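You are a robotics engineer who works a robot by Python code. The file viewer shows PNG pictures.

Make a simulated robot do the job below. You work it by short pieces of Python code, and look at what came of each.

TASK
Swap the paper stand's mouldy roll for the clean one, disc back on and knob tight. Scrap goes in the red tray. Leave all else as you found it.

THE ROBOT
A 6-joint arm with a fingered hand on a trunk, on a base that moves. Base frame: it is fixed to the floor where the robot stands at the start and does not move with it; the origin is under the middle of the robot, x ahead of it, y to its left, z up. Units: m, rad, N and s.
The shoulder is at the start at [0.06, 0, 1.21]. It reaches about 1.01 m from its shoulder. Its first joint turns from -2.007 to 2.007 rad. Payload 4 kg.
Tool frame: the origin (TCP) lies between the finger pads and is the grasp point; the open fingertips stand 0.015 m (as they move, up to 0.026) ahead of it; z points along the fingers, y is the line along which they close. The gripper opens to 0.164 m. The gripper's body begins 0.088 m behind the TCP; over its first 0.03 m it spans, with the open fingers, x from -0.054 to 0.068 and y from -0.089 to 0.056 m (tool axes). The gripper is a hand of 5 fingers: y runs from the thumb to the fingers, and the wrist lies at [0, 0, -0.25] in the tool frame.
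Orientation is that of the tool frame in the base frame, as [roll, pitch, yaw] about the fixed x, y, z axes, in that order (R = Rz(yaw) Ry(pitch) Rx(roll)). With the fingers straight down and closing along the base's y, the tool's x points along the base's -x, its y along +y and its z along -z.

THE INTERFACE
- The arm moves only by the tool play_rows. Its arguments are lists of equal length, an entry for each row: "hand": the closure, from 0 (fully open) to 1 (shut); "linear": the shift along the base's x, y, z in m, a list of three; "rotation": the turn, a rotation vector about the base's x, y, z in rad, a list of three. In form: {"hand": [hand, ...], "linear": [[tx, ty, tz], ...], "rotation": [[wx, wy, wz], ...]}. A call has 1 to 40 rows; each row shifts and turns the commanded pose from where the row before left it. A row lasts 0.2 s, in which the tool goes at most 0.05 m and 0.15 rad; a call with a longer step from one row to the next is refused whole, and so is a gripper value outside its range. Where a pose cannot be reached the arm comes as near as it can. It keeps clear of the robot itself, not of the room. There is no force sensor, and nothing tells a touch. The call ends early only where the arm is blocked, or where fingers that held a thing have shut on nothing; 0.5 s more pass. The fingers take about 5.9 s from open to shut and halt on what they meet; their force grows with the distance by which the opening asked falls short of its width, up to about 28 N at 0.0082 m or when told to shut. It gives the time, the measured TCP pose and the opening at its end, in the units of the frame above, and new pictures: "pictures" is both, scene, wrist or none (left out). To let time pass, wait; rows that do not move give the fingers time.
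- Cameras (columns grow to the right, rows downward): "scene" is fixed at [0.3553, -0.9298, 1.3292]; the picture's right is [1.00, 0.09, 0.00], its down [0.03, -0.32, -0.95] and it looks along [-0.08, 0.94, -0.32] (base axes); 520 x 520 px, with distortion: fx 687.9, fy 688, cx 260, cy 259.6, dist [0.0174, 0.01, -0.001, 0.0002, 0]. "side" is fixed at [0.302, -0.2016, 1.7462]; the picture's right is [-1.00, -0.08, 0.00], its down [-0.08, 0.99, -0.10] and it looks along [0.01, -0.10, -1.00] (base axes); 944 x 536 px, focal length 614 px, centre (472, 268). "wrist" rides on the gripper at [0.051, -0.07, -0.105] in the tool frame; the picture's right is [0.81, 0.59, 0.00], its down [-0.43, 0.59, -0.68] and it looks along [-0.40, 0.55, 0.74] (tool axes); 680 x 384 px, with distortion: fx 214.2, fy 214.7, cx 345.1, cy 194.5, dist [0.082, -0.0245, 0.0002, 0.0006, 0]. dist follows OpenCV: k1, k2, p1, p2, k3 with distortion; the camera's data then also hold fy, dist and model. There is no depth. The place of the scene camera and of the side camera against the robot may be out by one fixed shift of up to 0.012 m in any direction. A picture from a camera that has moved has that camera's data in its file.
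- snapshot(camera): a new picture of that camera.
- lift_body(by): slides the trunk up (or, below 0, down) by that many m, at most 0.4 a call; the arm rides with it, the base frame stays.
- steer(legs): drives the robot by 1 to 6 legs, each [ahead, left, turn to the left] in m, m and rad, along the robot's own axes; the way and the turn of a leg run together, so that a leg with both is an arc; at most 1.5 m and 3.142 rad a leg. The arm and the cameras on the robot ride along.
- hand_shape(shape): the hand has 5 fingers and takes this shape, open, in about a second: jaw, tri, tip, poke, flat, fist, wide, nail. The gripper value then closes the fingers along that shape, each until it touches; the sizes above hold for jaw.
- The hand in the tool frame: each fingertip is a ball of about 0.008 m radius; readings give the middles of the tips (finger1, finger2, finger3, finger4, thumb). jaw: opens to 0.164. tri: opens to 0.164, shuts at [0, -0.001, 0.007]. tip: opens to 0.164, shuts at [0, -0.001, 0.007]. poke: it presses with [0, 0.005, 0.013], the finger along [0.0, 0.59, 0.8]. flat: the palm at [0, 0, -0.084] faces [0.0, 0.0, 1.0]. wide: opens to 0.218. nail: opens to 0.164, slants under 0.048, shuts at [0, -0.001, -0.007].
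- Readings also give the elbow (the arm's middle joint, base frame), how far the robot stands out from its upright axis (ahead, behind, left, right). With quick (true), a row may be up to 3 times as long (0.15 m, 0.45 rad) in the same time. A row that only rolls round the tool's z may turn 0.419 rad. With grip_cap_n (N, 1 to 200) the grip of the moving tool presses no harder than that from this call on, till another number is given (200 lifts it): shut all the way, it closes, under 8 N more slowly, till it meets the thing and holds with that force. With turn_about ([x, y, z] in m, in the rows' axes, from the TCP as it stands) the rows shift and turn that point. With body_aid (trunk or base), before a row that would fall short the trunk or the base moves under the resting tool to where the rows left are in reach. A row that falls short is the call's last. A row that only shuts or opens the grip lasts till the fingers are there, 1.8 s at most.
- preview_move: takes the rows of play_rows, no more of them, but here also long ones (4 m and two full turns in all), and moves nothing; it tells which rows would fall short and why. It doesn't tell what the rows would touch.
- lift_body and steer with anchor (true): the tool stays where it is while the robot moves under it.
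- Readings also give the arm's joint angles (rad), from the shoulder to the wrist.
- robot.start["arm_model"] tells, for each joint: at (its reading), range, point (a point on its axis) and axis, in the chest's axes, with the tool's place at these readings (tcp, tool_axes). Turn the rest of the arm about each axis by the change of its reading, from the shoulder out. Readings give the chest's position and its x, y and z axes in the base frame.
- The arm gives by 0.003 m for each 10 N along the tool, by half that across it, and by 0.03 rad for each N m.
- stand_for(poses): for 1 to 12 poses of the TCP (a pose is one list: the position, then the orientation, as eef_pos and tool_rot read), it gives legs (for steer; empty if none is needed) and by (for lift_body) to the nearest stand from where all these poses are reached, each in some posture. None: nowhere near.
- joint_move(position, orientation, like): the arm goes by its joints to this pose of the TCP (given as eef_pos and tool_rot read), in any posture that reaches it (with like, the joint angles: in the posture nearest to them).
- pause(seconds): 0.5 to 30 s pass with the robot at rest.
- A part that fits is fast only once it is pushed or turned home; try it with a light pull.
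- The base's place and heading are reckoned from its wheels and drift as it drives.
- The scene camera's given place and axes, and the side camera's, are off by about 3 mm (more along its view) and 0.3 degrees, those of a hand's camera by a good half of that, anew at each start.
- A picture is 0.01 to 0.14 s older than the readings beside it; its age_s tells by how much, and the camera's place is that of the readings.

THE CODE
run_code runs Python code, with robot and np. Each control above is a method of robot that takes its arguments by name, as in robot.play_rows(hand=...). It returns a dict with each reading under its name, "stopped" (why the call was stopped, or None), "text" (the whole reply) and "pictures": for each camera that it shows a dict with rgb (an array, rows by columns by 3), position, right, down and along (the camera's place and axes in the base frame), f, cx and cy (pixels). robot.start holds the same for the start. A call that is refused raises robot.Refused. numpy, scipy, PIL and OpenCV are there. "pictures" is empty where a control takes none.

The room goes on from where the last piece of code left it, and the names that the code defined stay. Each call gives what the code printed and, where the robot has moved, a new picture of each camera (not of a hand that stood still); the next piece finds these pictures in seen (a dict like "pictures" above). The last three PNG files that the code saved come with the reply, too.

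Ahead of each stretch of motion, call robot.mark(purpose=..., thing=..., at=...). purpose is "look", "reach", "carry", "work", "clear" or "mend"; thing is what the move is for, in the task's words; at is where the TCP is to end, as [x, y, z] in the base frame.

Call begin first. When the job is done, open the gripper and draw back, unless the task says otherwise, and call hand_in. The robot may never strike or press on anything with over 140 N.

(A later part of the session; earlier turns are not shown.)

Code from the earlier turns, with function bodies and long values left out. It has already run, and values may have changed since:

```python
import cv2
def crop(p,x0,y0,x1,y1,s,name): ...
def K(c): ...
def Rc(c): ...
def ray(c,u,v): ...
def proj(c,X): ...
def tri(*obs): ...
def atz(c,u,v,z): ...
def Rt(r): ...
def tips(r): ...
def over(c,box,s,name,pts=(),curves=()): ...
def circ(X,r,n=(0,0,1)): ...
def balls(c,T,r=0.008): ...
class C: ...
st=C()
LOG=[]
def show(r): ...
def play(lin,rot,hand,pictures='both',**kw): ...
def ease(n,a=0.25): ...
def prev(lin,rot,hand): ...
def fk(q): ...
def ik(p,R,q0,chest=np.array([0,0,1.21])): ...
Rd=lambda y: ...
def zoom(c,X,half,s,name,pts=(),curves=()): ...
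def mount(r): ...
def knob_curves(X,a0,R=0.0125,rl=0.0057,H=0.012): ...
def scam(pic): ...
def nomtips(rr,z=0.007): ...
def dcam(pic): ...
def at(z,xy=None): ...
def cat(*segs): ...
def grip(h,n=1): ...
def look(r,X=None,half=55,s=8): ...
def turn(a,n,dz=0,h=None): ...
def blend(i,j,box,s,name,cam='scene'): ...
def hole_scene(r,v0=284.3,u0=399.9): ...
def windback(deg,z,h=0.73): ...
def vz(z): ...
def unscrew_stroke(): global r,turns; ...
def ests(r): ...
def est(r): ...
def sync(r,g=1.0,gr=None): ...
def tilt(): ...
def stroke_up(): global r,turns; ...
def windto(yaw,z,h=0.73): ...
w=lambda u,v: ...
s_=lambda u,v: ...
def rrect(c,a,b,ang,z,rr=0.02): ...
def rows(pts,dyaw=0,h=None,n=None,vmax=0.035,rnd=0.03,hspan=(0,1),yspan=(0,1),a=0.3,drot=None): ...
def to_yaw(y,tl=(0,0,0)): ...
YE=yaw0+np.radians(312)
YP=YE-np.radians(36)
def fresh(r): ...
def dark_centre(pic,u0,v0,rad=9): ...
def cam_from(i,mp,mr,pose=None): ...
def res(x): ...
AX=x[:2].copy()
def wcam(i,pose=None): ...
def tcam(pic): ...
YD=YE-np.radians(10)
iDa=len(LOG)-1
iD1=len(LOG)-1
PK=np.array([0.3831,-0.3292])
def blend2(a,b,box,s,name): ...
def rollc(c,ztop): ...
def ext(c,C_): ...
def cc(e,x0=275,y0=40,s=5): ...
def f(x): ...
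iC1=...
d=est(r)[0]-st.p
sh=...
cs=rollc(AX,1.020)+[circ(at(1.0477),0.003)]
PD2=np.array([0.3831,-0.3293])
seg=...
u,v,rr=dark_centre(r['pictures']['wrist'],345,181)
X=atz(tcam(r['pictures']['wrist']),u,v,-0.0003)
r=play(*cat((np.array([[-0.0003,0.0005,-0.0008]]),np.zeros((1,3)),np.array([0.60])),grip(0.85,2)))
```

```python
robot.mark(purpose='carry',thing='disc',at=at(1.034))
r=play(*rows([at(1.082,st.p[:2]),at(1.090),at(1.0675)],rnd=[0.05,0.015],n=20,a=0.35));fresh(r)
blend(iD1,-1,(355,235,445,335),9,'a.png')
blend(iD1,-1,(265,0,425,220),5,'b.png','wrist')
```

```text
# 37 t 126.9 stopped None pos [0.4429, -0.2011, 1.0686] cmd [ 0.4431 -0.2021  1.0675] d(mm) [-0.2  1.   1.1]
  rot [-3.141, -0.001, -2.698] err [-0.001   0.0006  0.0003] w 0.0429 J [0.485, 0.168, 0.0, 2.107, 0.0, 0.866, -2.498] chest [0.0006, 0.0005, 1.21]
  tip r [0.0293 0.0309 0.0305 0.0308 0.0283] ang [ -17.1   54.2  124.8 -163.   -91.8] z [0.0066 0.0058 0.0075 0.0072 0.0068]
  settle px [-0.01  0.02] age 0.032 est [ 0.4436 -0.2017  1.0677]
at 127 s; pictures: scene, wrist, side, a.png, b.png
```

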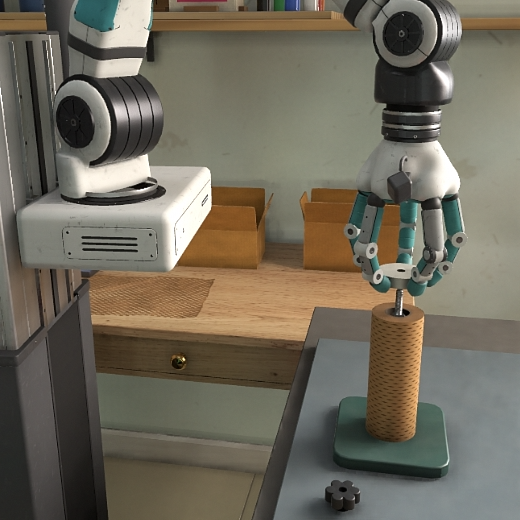

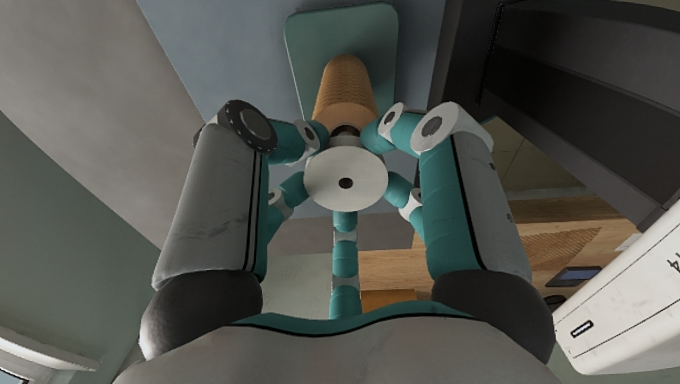

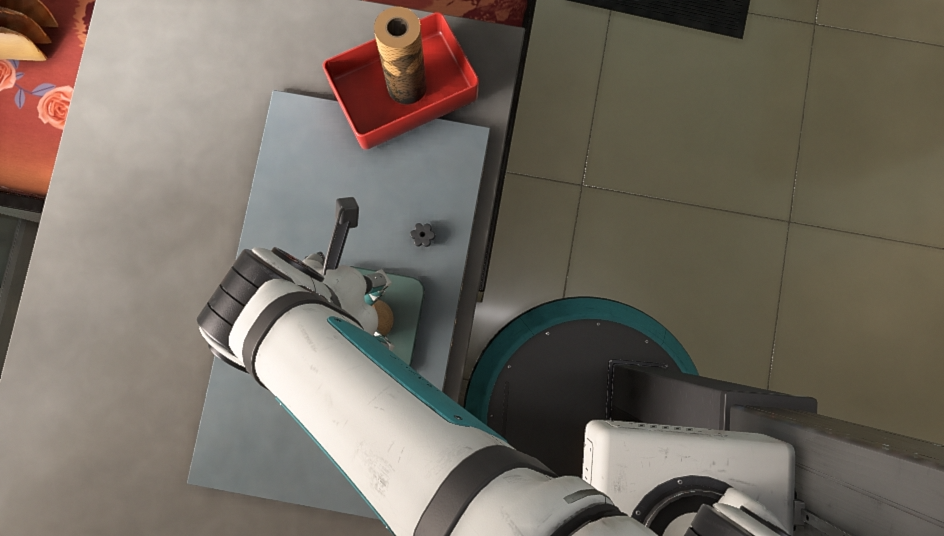

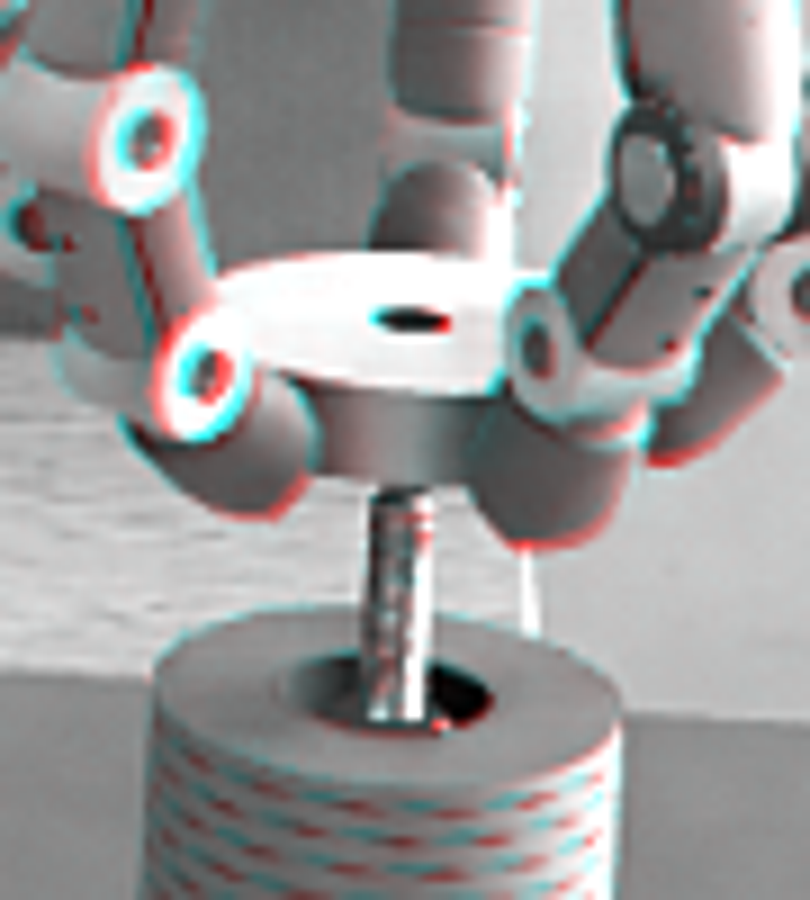

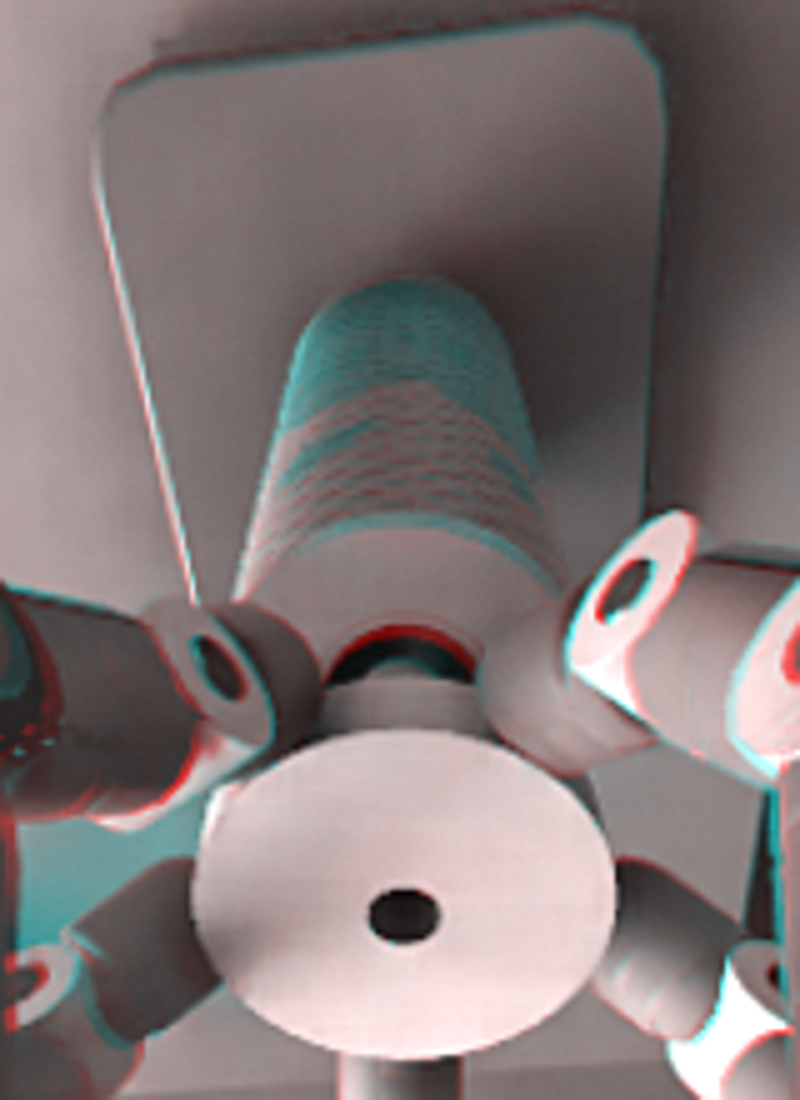

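```python
def bright_hole(r,z):
    c=scam(r['pictures']['scene']);u0,v0=np.round(proj(c,at(z))).astype(int)
    g=c['rgb'].mean(2)[v0-3:v0+4,u0-7:u0+8];w=np.clip(np.median(g[[0,-1]])-g-10,0,None);yy,xx=np.mgrid[v0-3:v0+4,u0-7:u0+8]
    u,v=(w*xx).sum()/w.sum(),(w*yy).sum()/w.sum();o,d=ray(c,u,v);return o+d*(AX[1]-o[1])/d[1]
print(bright_hole(LOG[iDa]['r'],1.0477),bright_hole(LOG[iD1]['r'],1.07),bright_hole(r,1.0695))
DX=np.array([0.4430,-0.2025])
r=play(*rows([at(1.061,DX),at(1.050,DX)],n=8,a=0.15,rnd=0.002));fresh(r)
look(r)
```

```text
[ 0.4428 -0.2021  1.0477] [ 0.4422 -0.2021  1.0701] [ 0.4433 -0.2021  1.07  ]
# 38 t 128.8 stopped None pos [0.4432, -0.2022, 1.0511] cmd [ 0.443  -0.2025  1.05  ] d(mm) [0.2 0.3 1.1]
  rot [-3.141, -0.001, -2.698] err [-0.001   0.0006  0.0003] w 0.0429 J [0.487, 0.199, 0.0, 2.119, 0.0, 0.822, -2.499] chest [0.0006, 0.0005, 1.21]
  tip r [0.0293 0.0309 0.0305 0.0308 0.0283] ang [ -17.1   54.2  124.8 -163.   -91.8] z [0.0066 0.0058 0.0075 0.0072 0.0068]
  settle px [0. 0.] age 0.039 est [ 0.4433 -0.2023  1.0499]
a.png origin (np.int64(344), np.int64(236)) scale 8
at 129 s; pictures: scene, wrist, side, a.png, b.png
```

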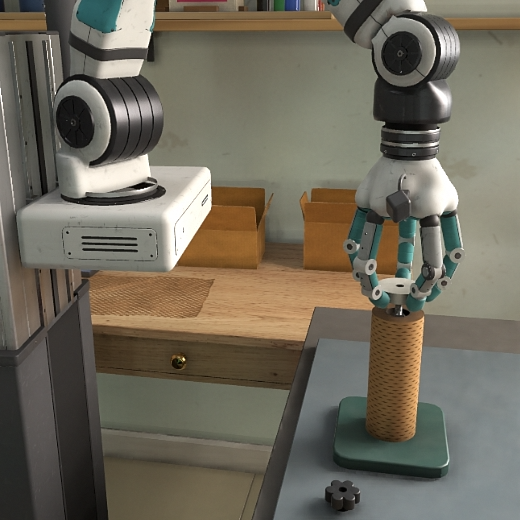

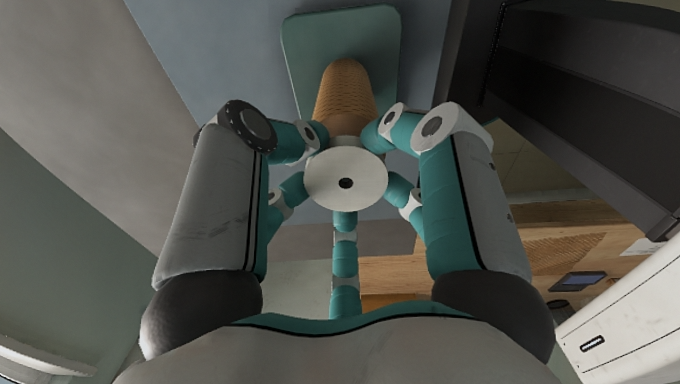

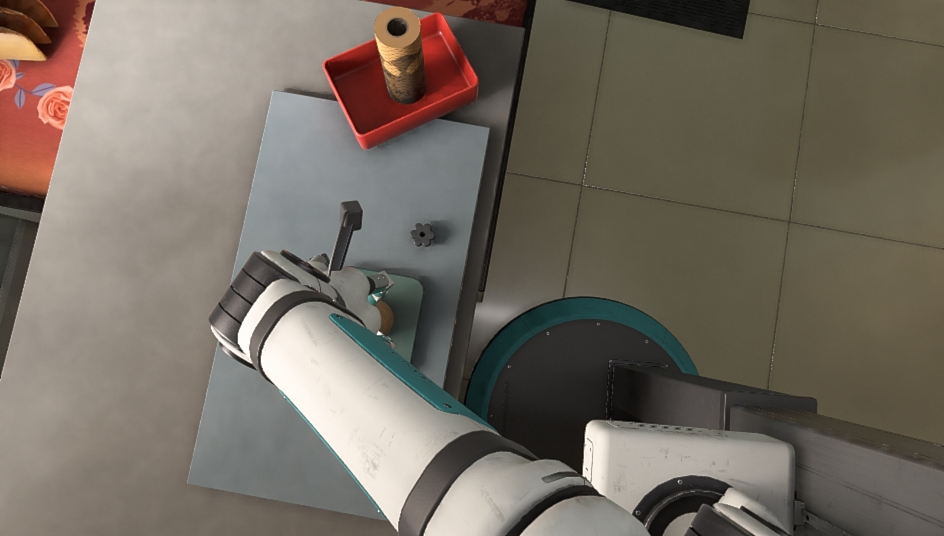

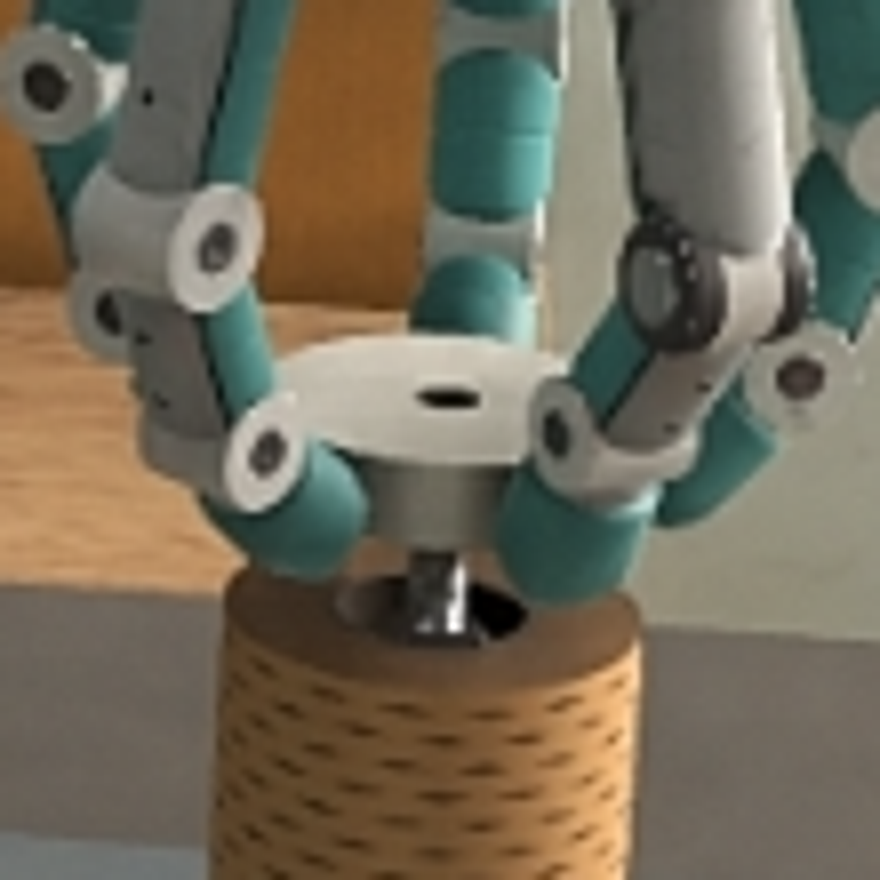

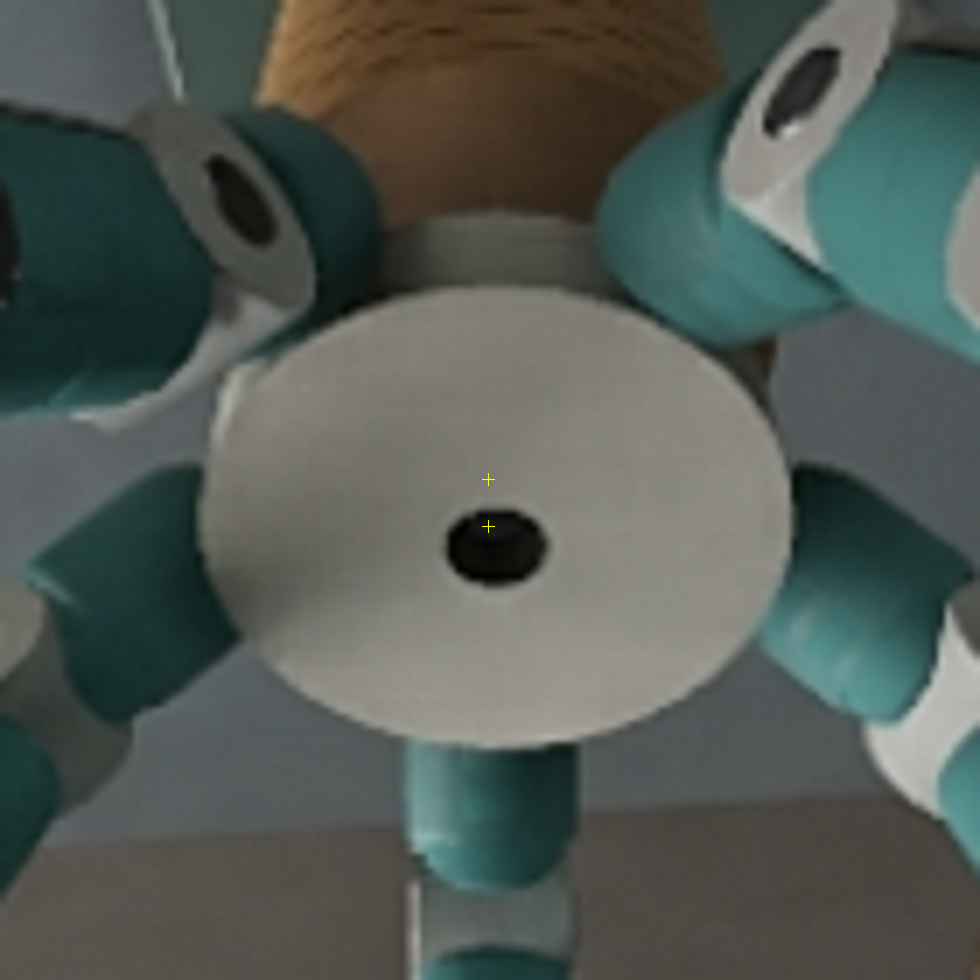

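```python
r=play(*rows([at(1.0333,DX)],n=5,a=0.2))
robot.mark(purpose='clear',thing='disc',at=at(1.0333,DX))
r=play(*grip(0.56));fresh(r)
look(r)
blend(16,-1,(355,255,445,345),9,'c.png')
# knob's place and lobe angle now
g=LOG[-3]['r']['pictures']['scene']
print(cv2.phaseCorrelate(LOG[iD1]['r']['pictures']['scene']['rgb'].mean(2)[470:520,315:371],g['rgb'].mean(2)[470:520,315:371]))
```

```text
# 39 t 130.1 stopped None pos [0.4428, -0.2021, 1.0364] cmd [ 0.443  -0.2025  1.0333] d(mm) [-0.2  0.4  3.1]
  rot [3.141, -0.001, -2.698] err [0.0001 0.0012 0.0003] w 0.043 J [0.489, 0.229, 0.0, 2.124, 0.0, 0.789, -2.499] chest [-0.0003, 0.0007, 1.2089]
  tip r [0.0293 0.0309 0.0305 0.0308 0.0283] ang [ -17.1   54.2  124.8 -163.   -91.8] z [0.0066 0.0058 0.0075 0.0072 0.0068]
# 40 t 131.6 stopped None pos [0.4424, -0.2013, 1.0347] cmd [ 0.443  -0.2025  1.0333] d(mm) [-0.6  1.2  1.4]
  rot [-3.141, -0.001, -2.698] err [-0.001   0.0006  0.0003] w 0.0712 J [0.487, 0.232, 0.0, 2.128, 0.0, 0.778, -2.499] chest [0.0016, -0.0006, 1.2092]
  tip r [0.0456 0.0446 0.0448 0.0444 0.044 ] ang [ -17.6   54.   125.6 -161.2  -90.4] z [0.007  0.0071 0.007  0.0064 0.0075]
  settle px [0.   0.01] age 0.017 est [ 0.4436 -0.2026  1.0331]
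a.png origin (np.int64(344), np.int64(236)) scale 8
((-0.07977082464777752, -0.14935250807965517), 0.9660274183574336)
at 132 s; pictures: scene, wrist, side, a.png, b.png, c.png
```

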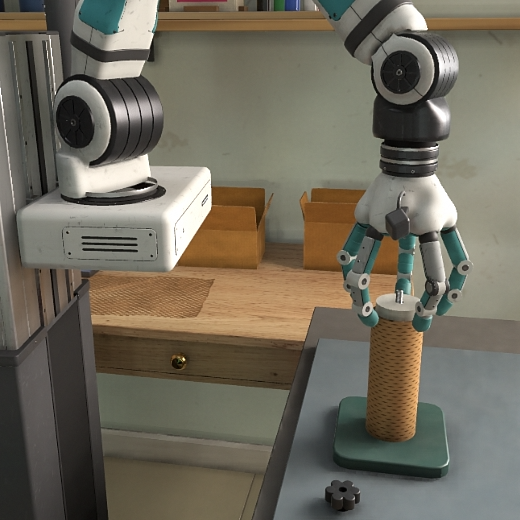

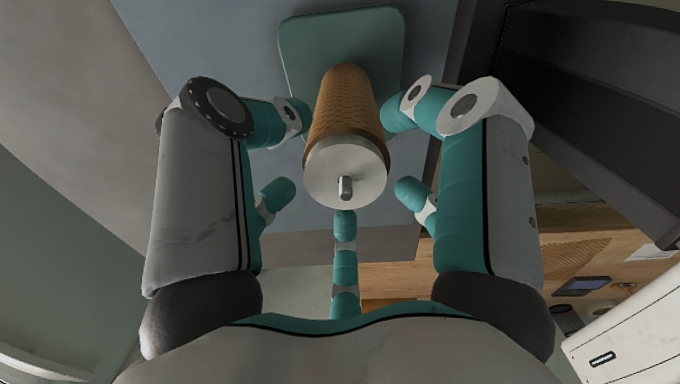

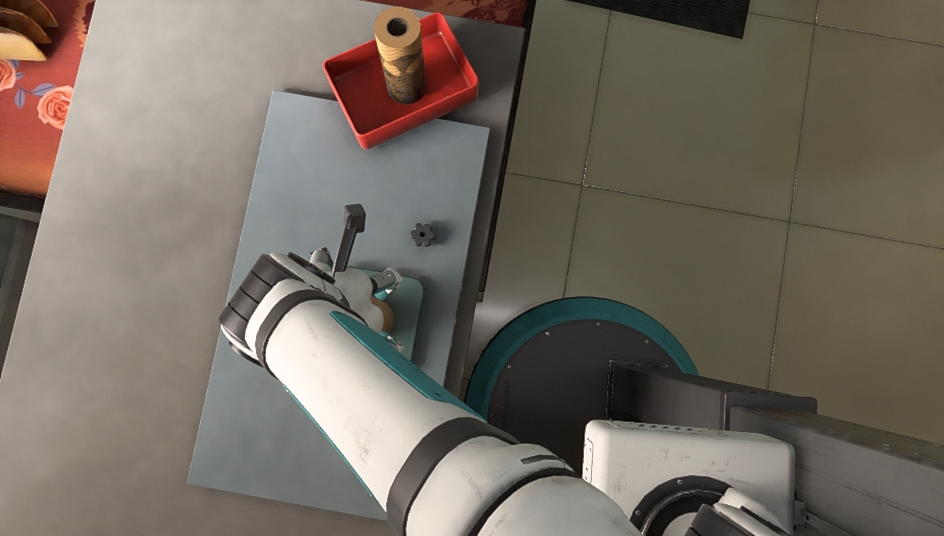

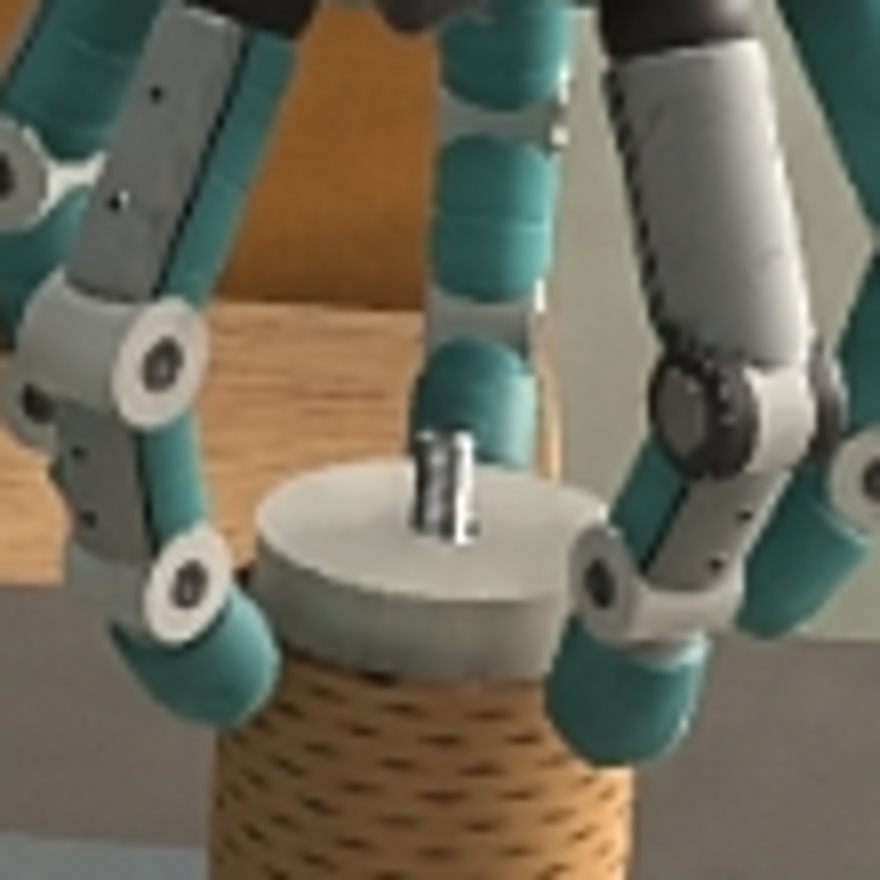

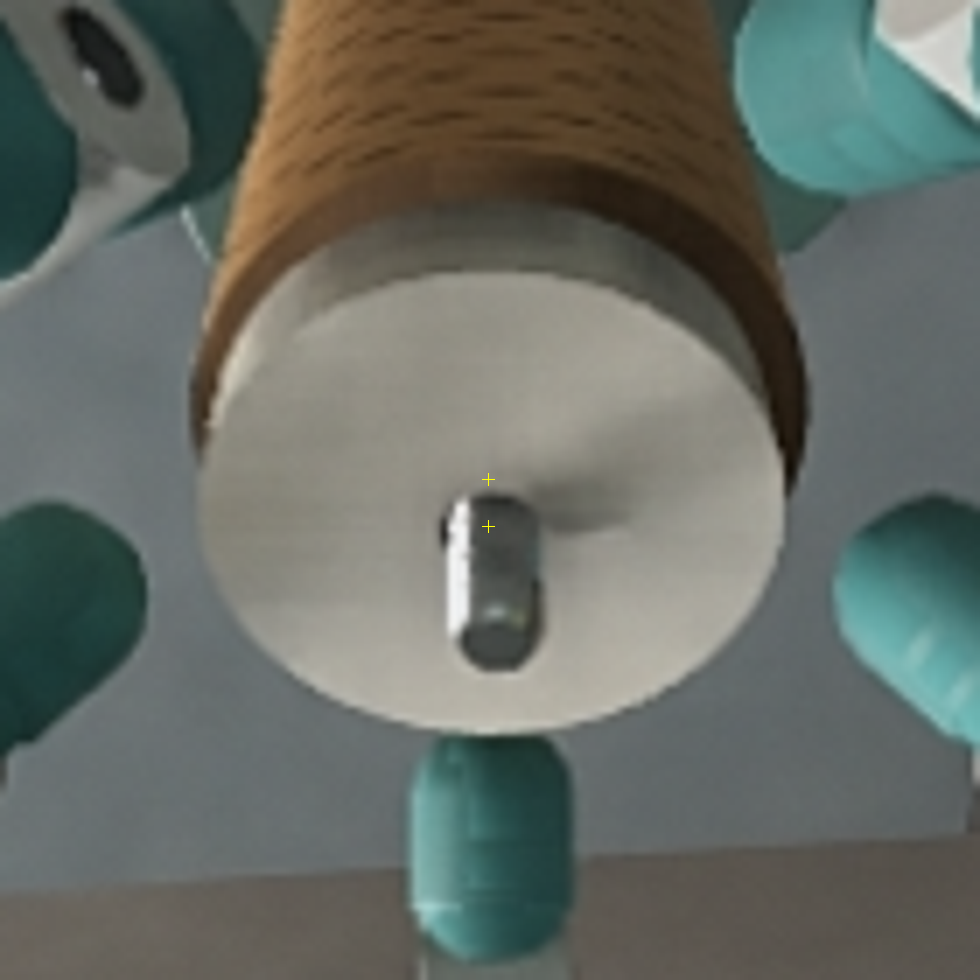

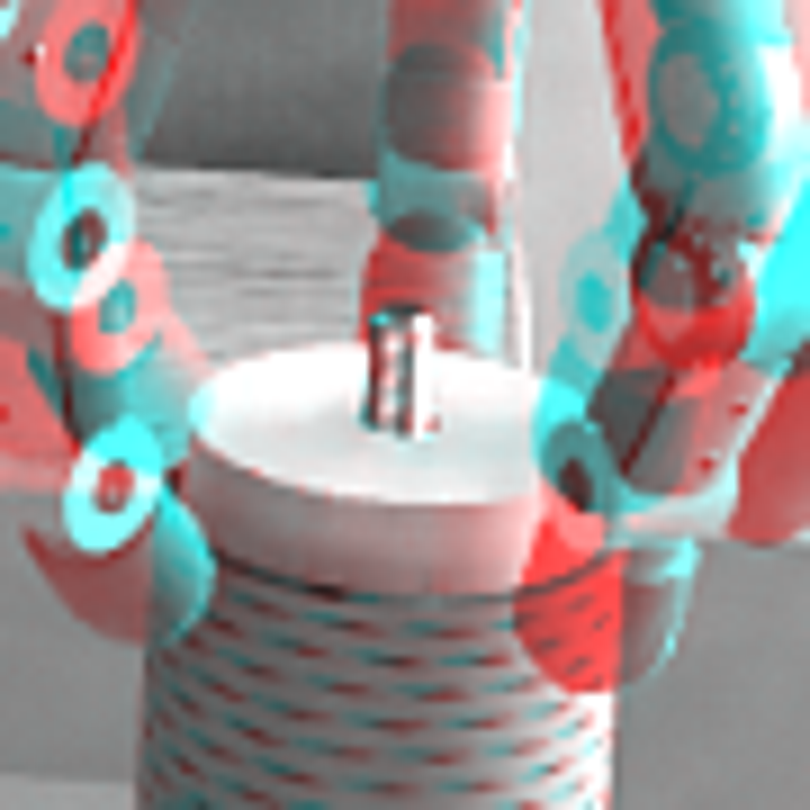

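```python
robot.mark(purpose='reach',thing='knob',at=at(0.8752,PK))
PK2=np.array([0.3830,-0.3291])
r=play(*rows([at(1.095,DX),at(1.085,PK2),at(0.8752,PK2)],rnd=[0.025,0.06],h=0.70,hspan=(0.35,0.8),yspan=(0.25,0.8),drot=to_yaw(YP),n=20));fresh(r)
look(r,at(0.875,PK),half=45,s=10)
u,v,rr=dark_centre(r['pictures']['wrist'],345,179);X=atz(tcam(r['pictures']['wrist']),u,v,0.0007);print(u,v,rr,X,st.R.apply(X))
```

```text
# 41 t 136.6 stopped None pos [0.3825, -0.3281, 0.8764] cmd [ 0.383  -0.3291  0.8752] d(mm) [-0.5  1.   1.2]
  rot [-3.141, 0.001, 3.132] err [-0.0006 -0.001   0.0009] w 0.0498 J [0.794, 0.639, 0.0, 2.035, 0.0, 0.464, -2.354] chest [0.0002, -0.0006, 1.2105]
  tip r [0.0324 0.0318 0.032  0.0326 0.032 ] ang [ -17.3   54.9  125.7 -162.7  -89.1] z [0.0057 0.006  0.0069 0.0063 0.0059]
  settle px [-0.  0.] age 0.019 est [ 0.3839 -0.3287  0.8746]
a.png origin (np.int64(297), np.int64(443)) scale 10
344.93290816326527 180.11585884353744 5.88730921804704 [-0.0002  0.0009  0.0007] [ 0.0002  0.0009 -0.0007]
at 137 s; pictures: scene, wrist, side, a.png, b.png
```

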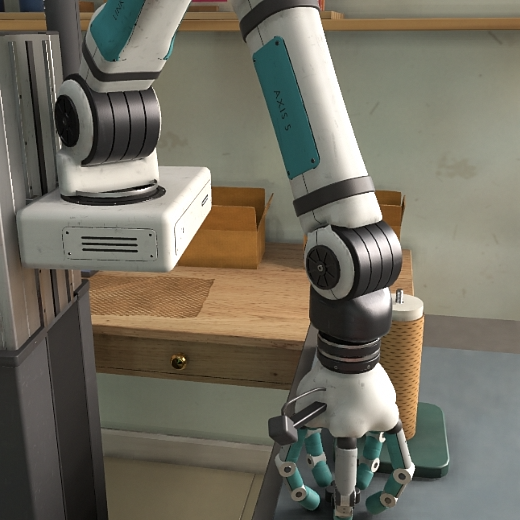

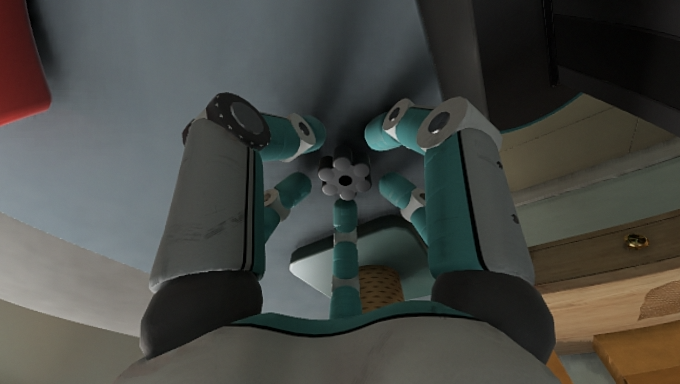

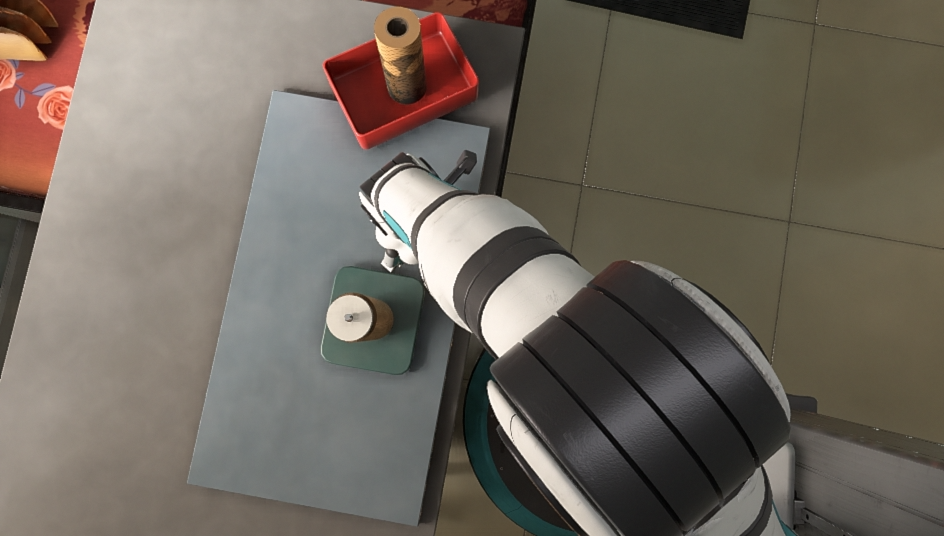

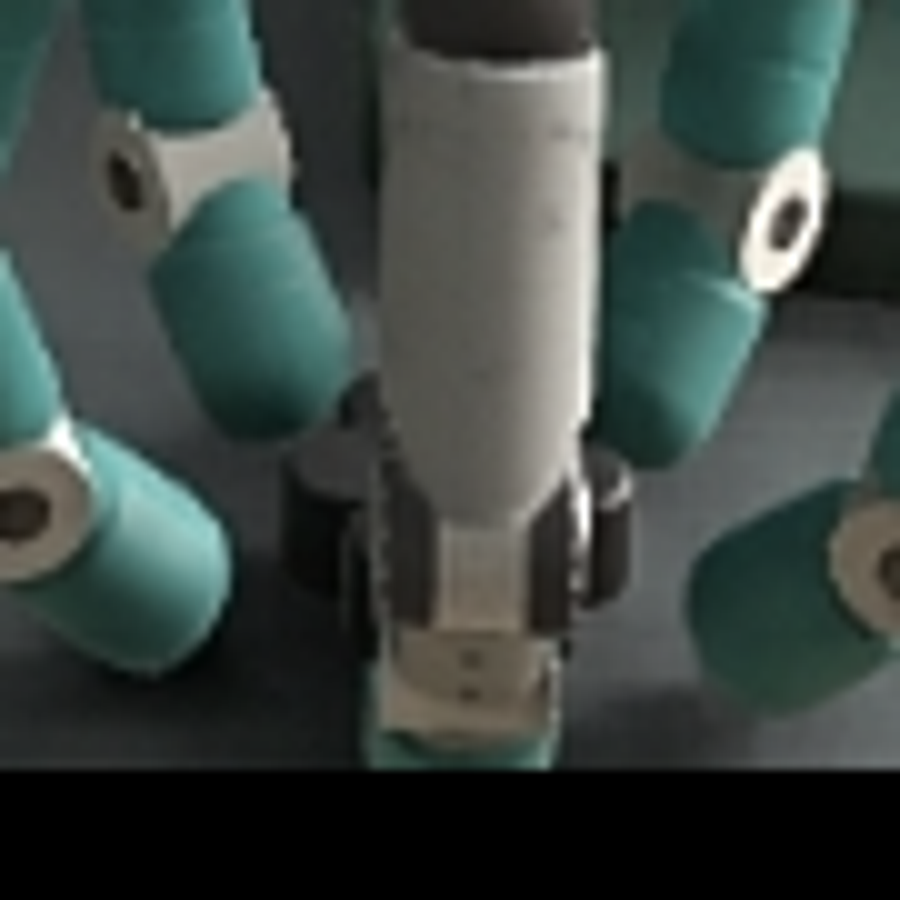

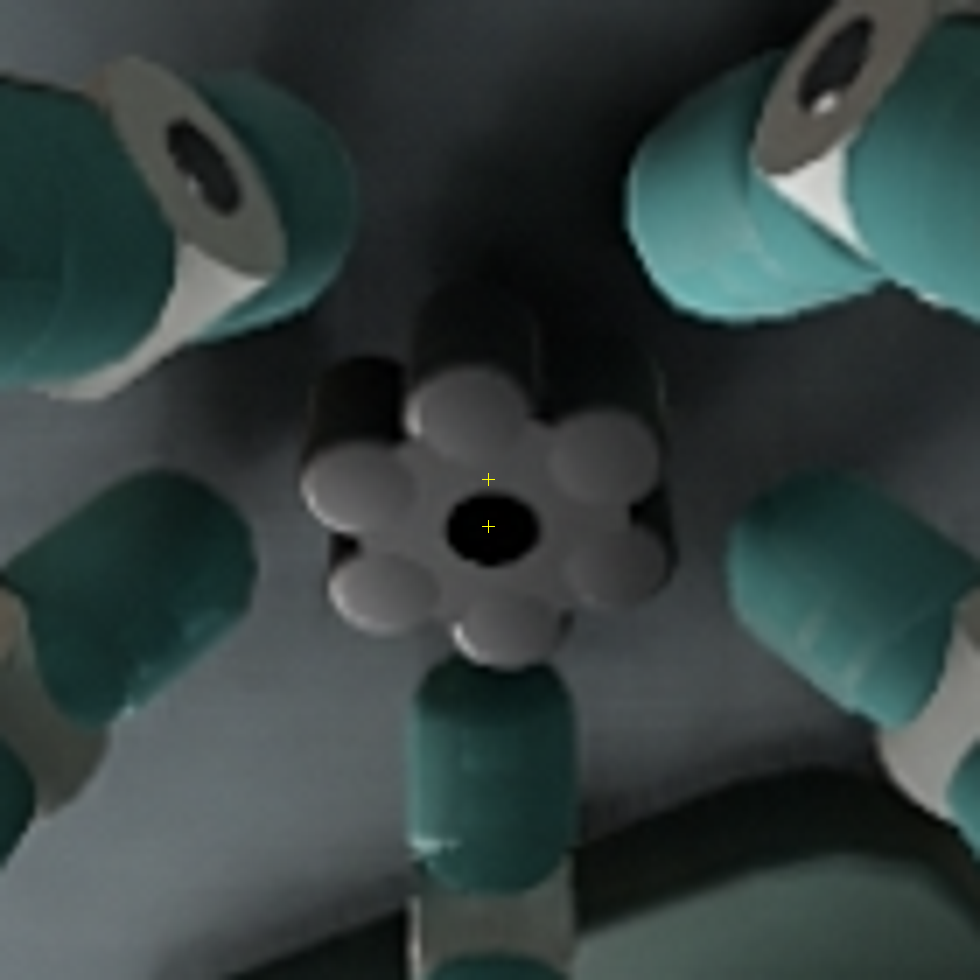

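```python
r=play(*grip(0.92,2),grip_cap_n=12);fresh(r)
over(tcam(r['pictures']['wrist']),(275,105,415,245),7,'c.png',[[0,0,0.0],[0,0,0.007]])
u,v,rr=dark_centre(r['pictures']['wrist'],345,179);print(u,v,rr)
if 0.02<r['grip_width']<0.036 and abs(u-345.5)<3 and abs(v-180)<3:
    robot.mark(purpose='carry',thing='knob',at=at(1.058))
    r=play(*rows([at(1.090,PK2),at(1.098),at(1.075)],rnd=[0.05,0.015],yspan=(0.3,0.85),drot=to_yaw(YE),n=20,a=0.35));fresh(r)
look(r,at(1.055))
```

```text
# 42 t 137.9 stopped None pos [0.3825, -0.328, 0.8763] cmd [ 0.383  -0.3291  0.8752] d(mm) [-0.5  1.1  1.1]
  rot [-3.141, 0.001, 3.132] err [-0.0006 -0.001   0.0009] w 0.0331 J [0.794, 0.639, 0.0, 2.035, 0.0, 0.464, -2.354] chest [0.0002, -0.0005, 1.2105]
  tip r [0.0228 0.0218 0.0219 0.0224 0.0218] ang [ -17.1   55.1  129.1 -158.5  -88.2] z [0.0069 0.0049 0.0063 0.0065 0.0053]
  settle px [-0.01 -0.01] age 0.04 est [ 0.3839 -0.3286  0.8745]
343.8798795180723 179.8430923694779 6.057561912516022
# 43 t 143.0 stopped None pos [0.4427, -0.2007, 1.0758] cmd [ 0.4431 -0.2021  1.075 ] d(mm) [-0.4  1.4  0.8]
  rot [3.141, 0.005, -2.525] err [ 0.0034 -0.0037 -0.0013] w 0.0337 J [0.489, 0.157, 0.0, 2.101, 0.007, 0.881, -2.681] chest [0.001, 0.0002, 1.2102]
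  tip r [0.0228 0.0219 0.0221 0.0223 0.0218] ang [ -17.1   53.5  126.7 -162.2  -88.2] z [0.0069 0.0057 0.006  0.0058 0.0053]
  settle px [ 0.01 -0.02] age 0.042 est [ 0.443  -0.2015  1.0748]
a.png origin (np.int64(345), np.int64(228)) scale 8
at 143 s; pictures: scene, wrist, side, c.png, a.png, b.png
```

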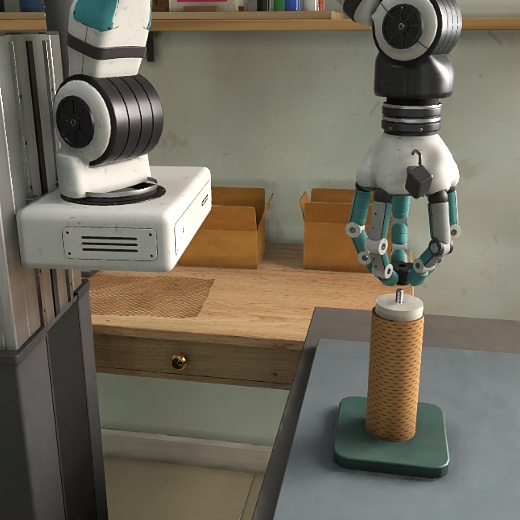

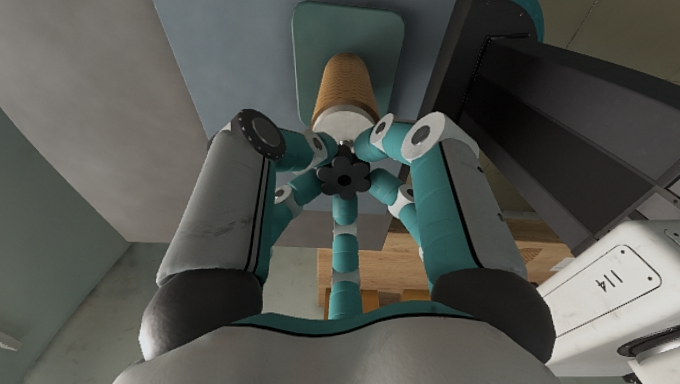

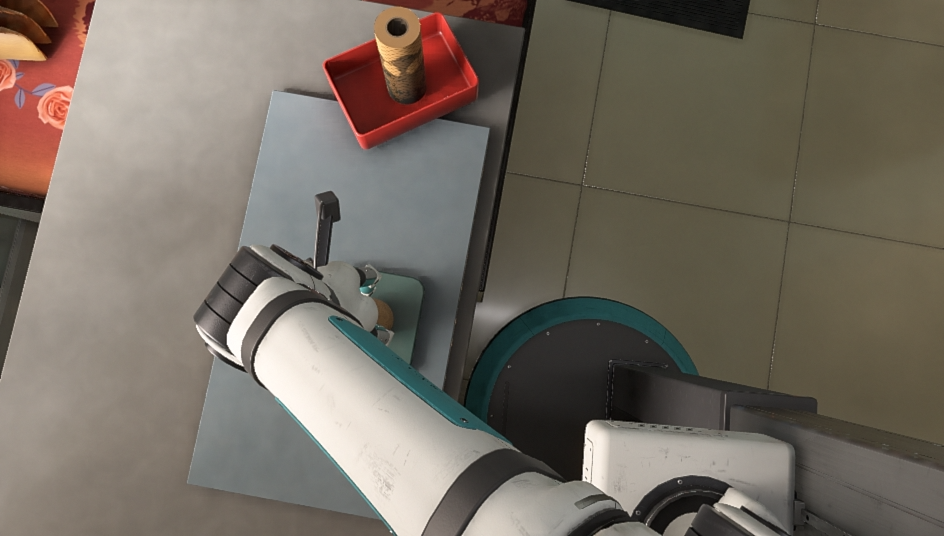

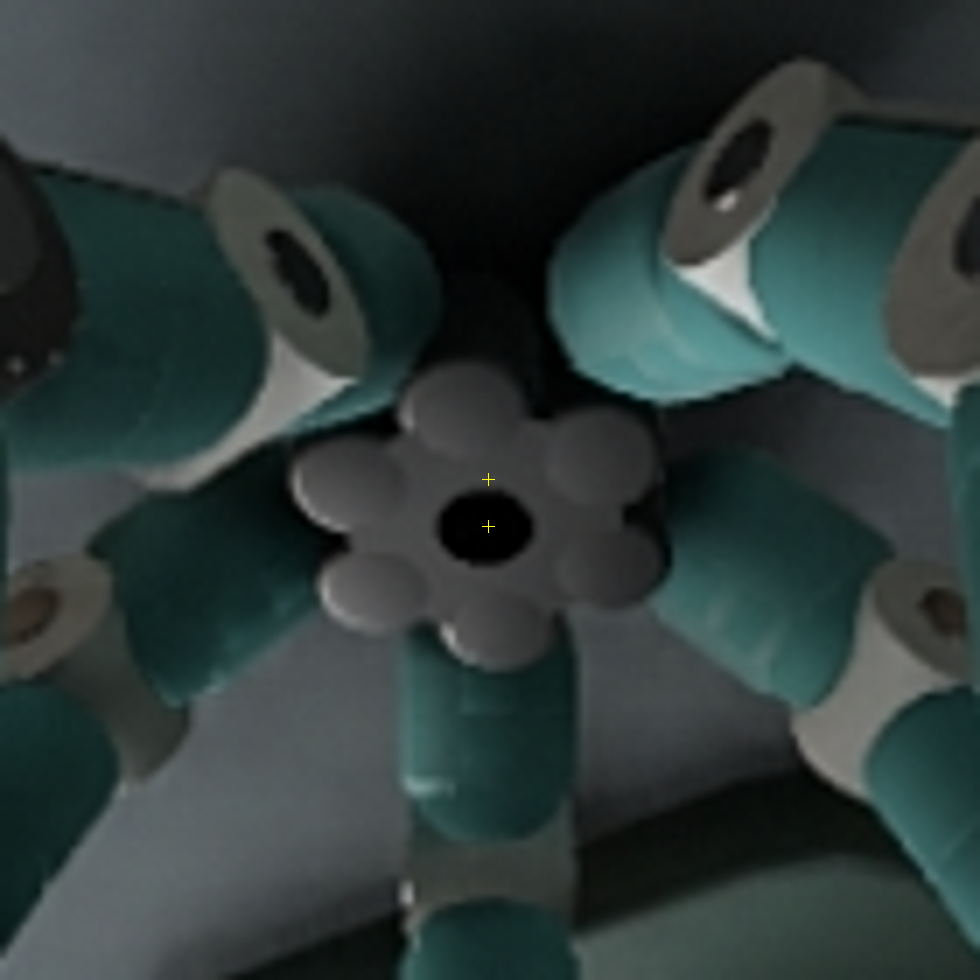

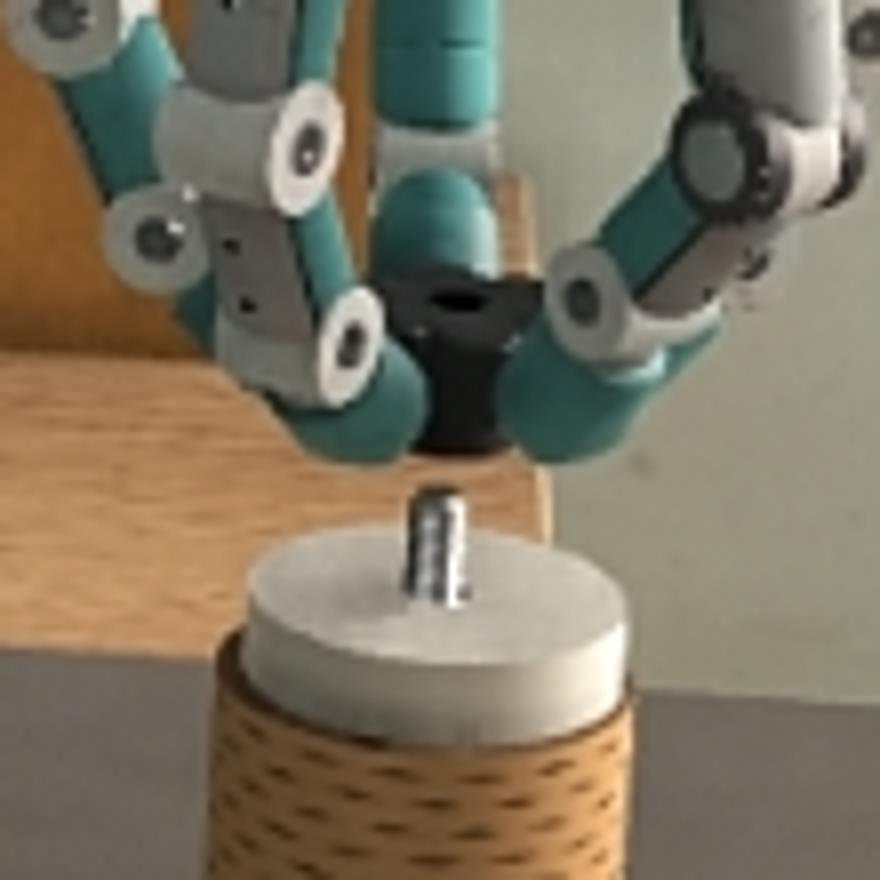

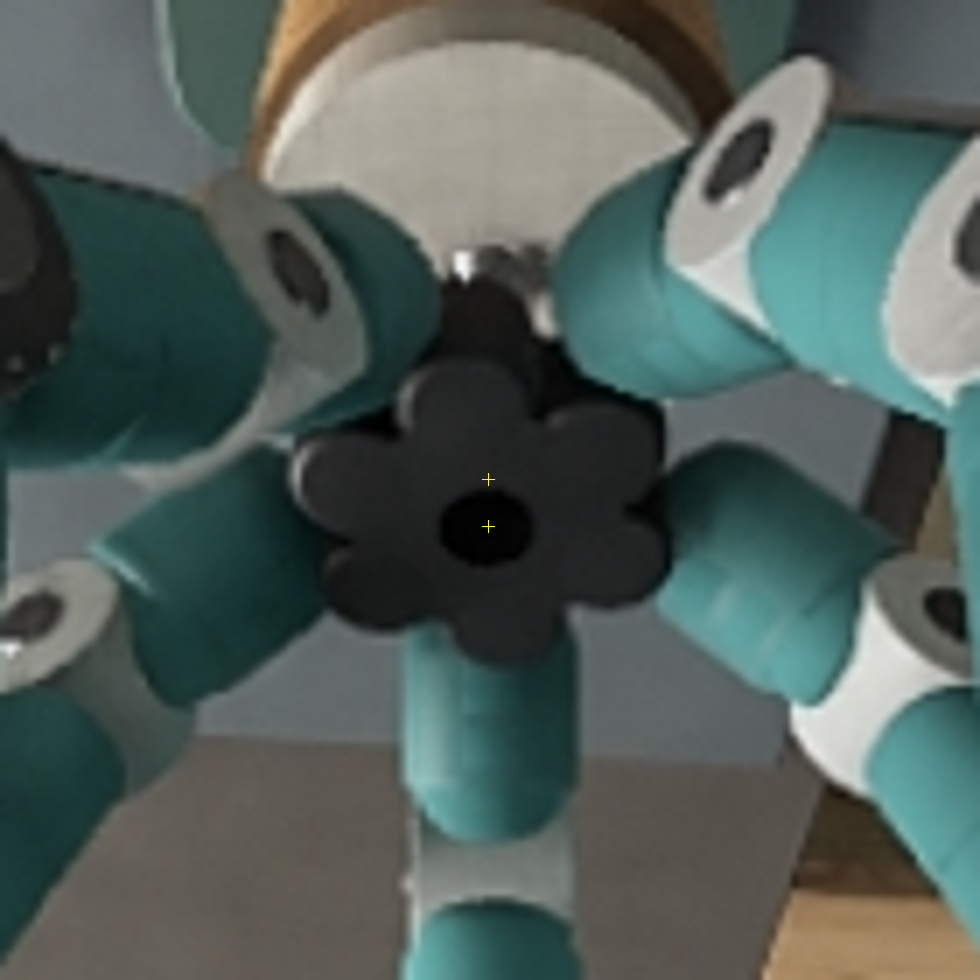

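```python
def gam(c,g=0.5):
    c=dict(c);c['rgb']=(255*(c['rgb']/255.)**g).astype(np.uint8);return c
def avgpic(cam,n=6):
    ps=[robot.snapshot(camera=cam)['pictures'][cam] for _ in range(n)];c=dict(ps[0]);c['rgb']=np.mean([p['rgb'] for p in ps],0);return c
Sx=scam(r['pictures']['scene']);W=wcam(-1)
hs=hole_scene(r,v0=265.4,u0=401.5);u,v,rr=dark_centre(r['pictures']['wrist'],344,180)
Kt,e=tri((Sx,hs[0],hs[1]),(W,u,v+0.15));print(hs,u,v,Kt,e)
a0=st.yaw+np.pi/2+np.radians(30)
cs=knob_curves(Kt,a0,R=0.0123,rl=0.0056)+[circ(Kt-[0,0,0.0202],0.009),circ(at(1.0477),0.003),circ(at(1.032),0.004)]
zoom(gam(Sx),at(1.058),28,18,'a.png',[],cs)
zoom(gam(W),Kt-[0,0,0.008],42,12,'b.png',[],cs)
zoom(gam(Sx),at(1.058),28,18,'c.png')
```

```text
(np.float64(401.75), np.float64(265.15), array([ 0.4437, -0.2021,  1.076 ])) 343.99060534591194 180.00137578616352 [ 0.4434 -0.2024  1.0761] [0.0003, 0.0003]
a.png origin (np.int64(372), np.int64(252)) scale 18
b.png origin (np.int64(302), np.int64(130)) scale 12
c.png origin (np.int64(372), np.int64(252)) scale 18
at 143 s; pictures: a.png, b.png, c.png
```

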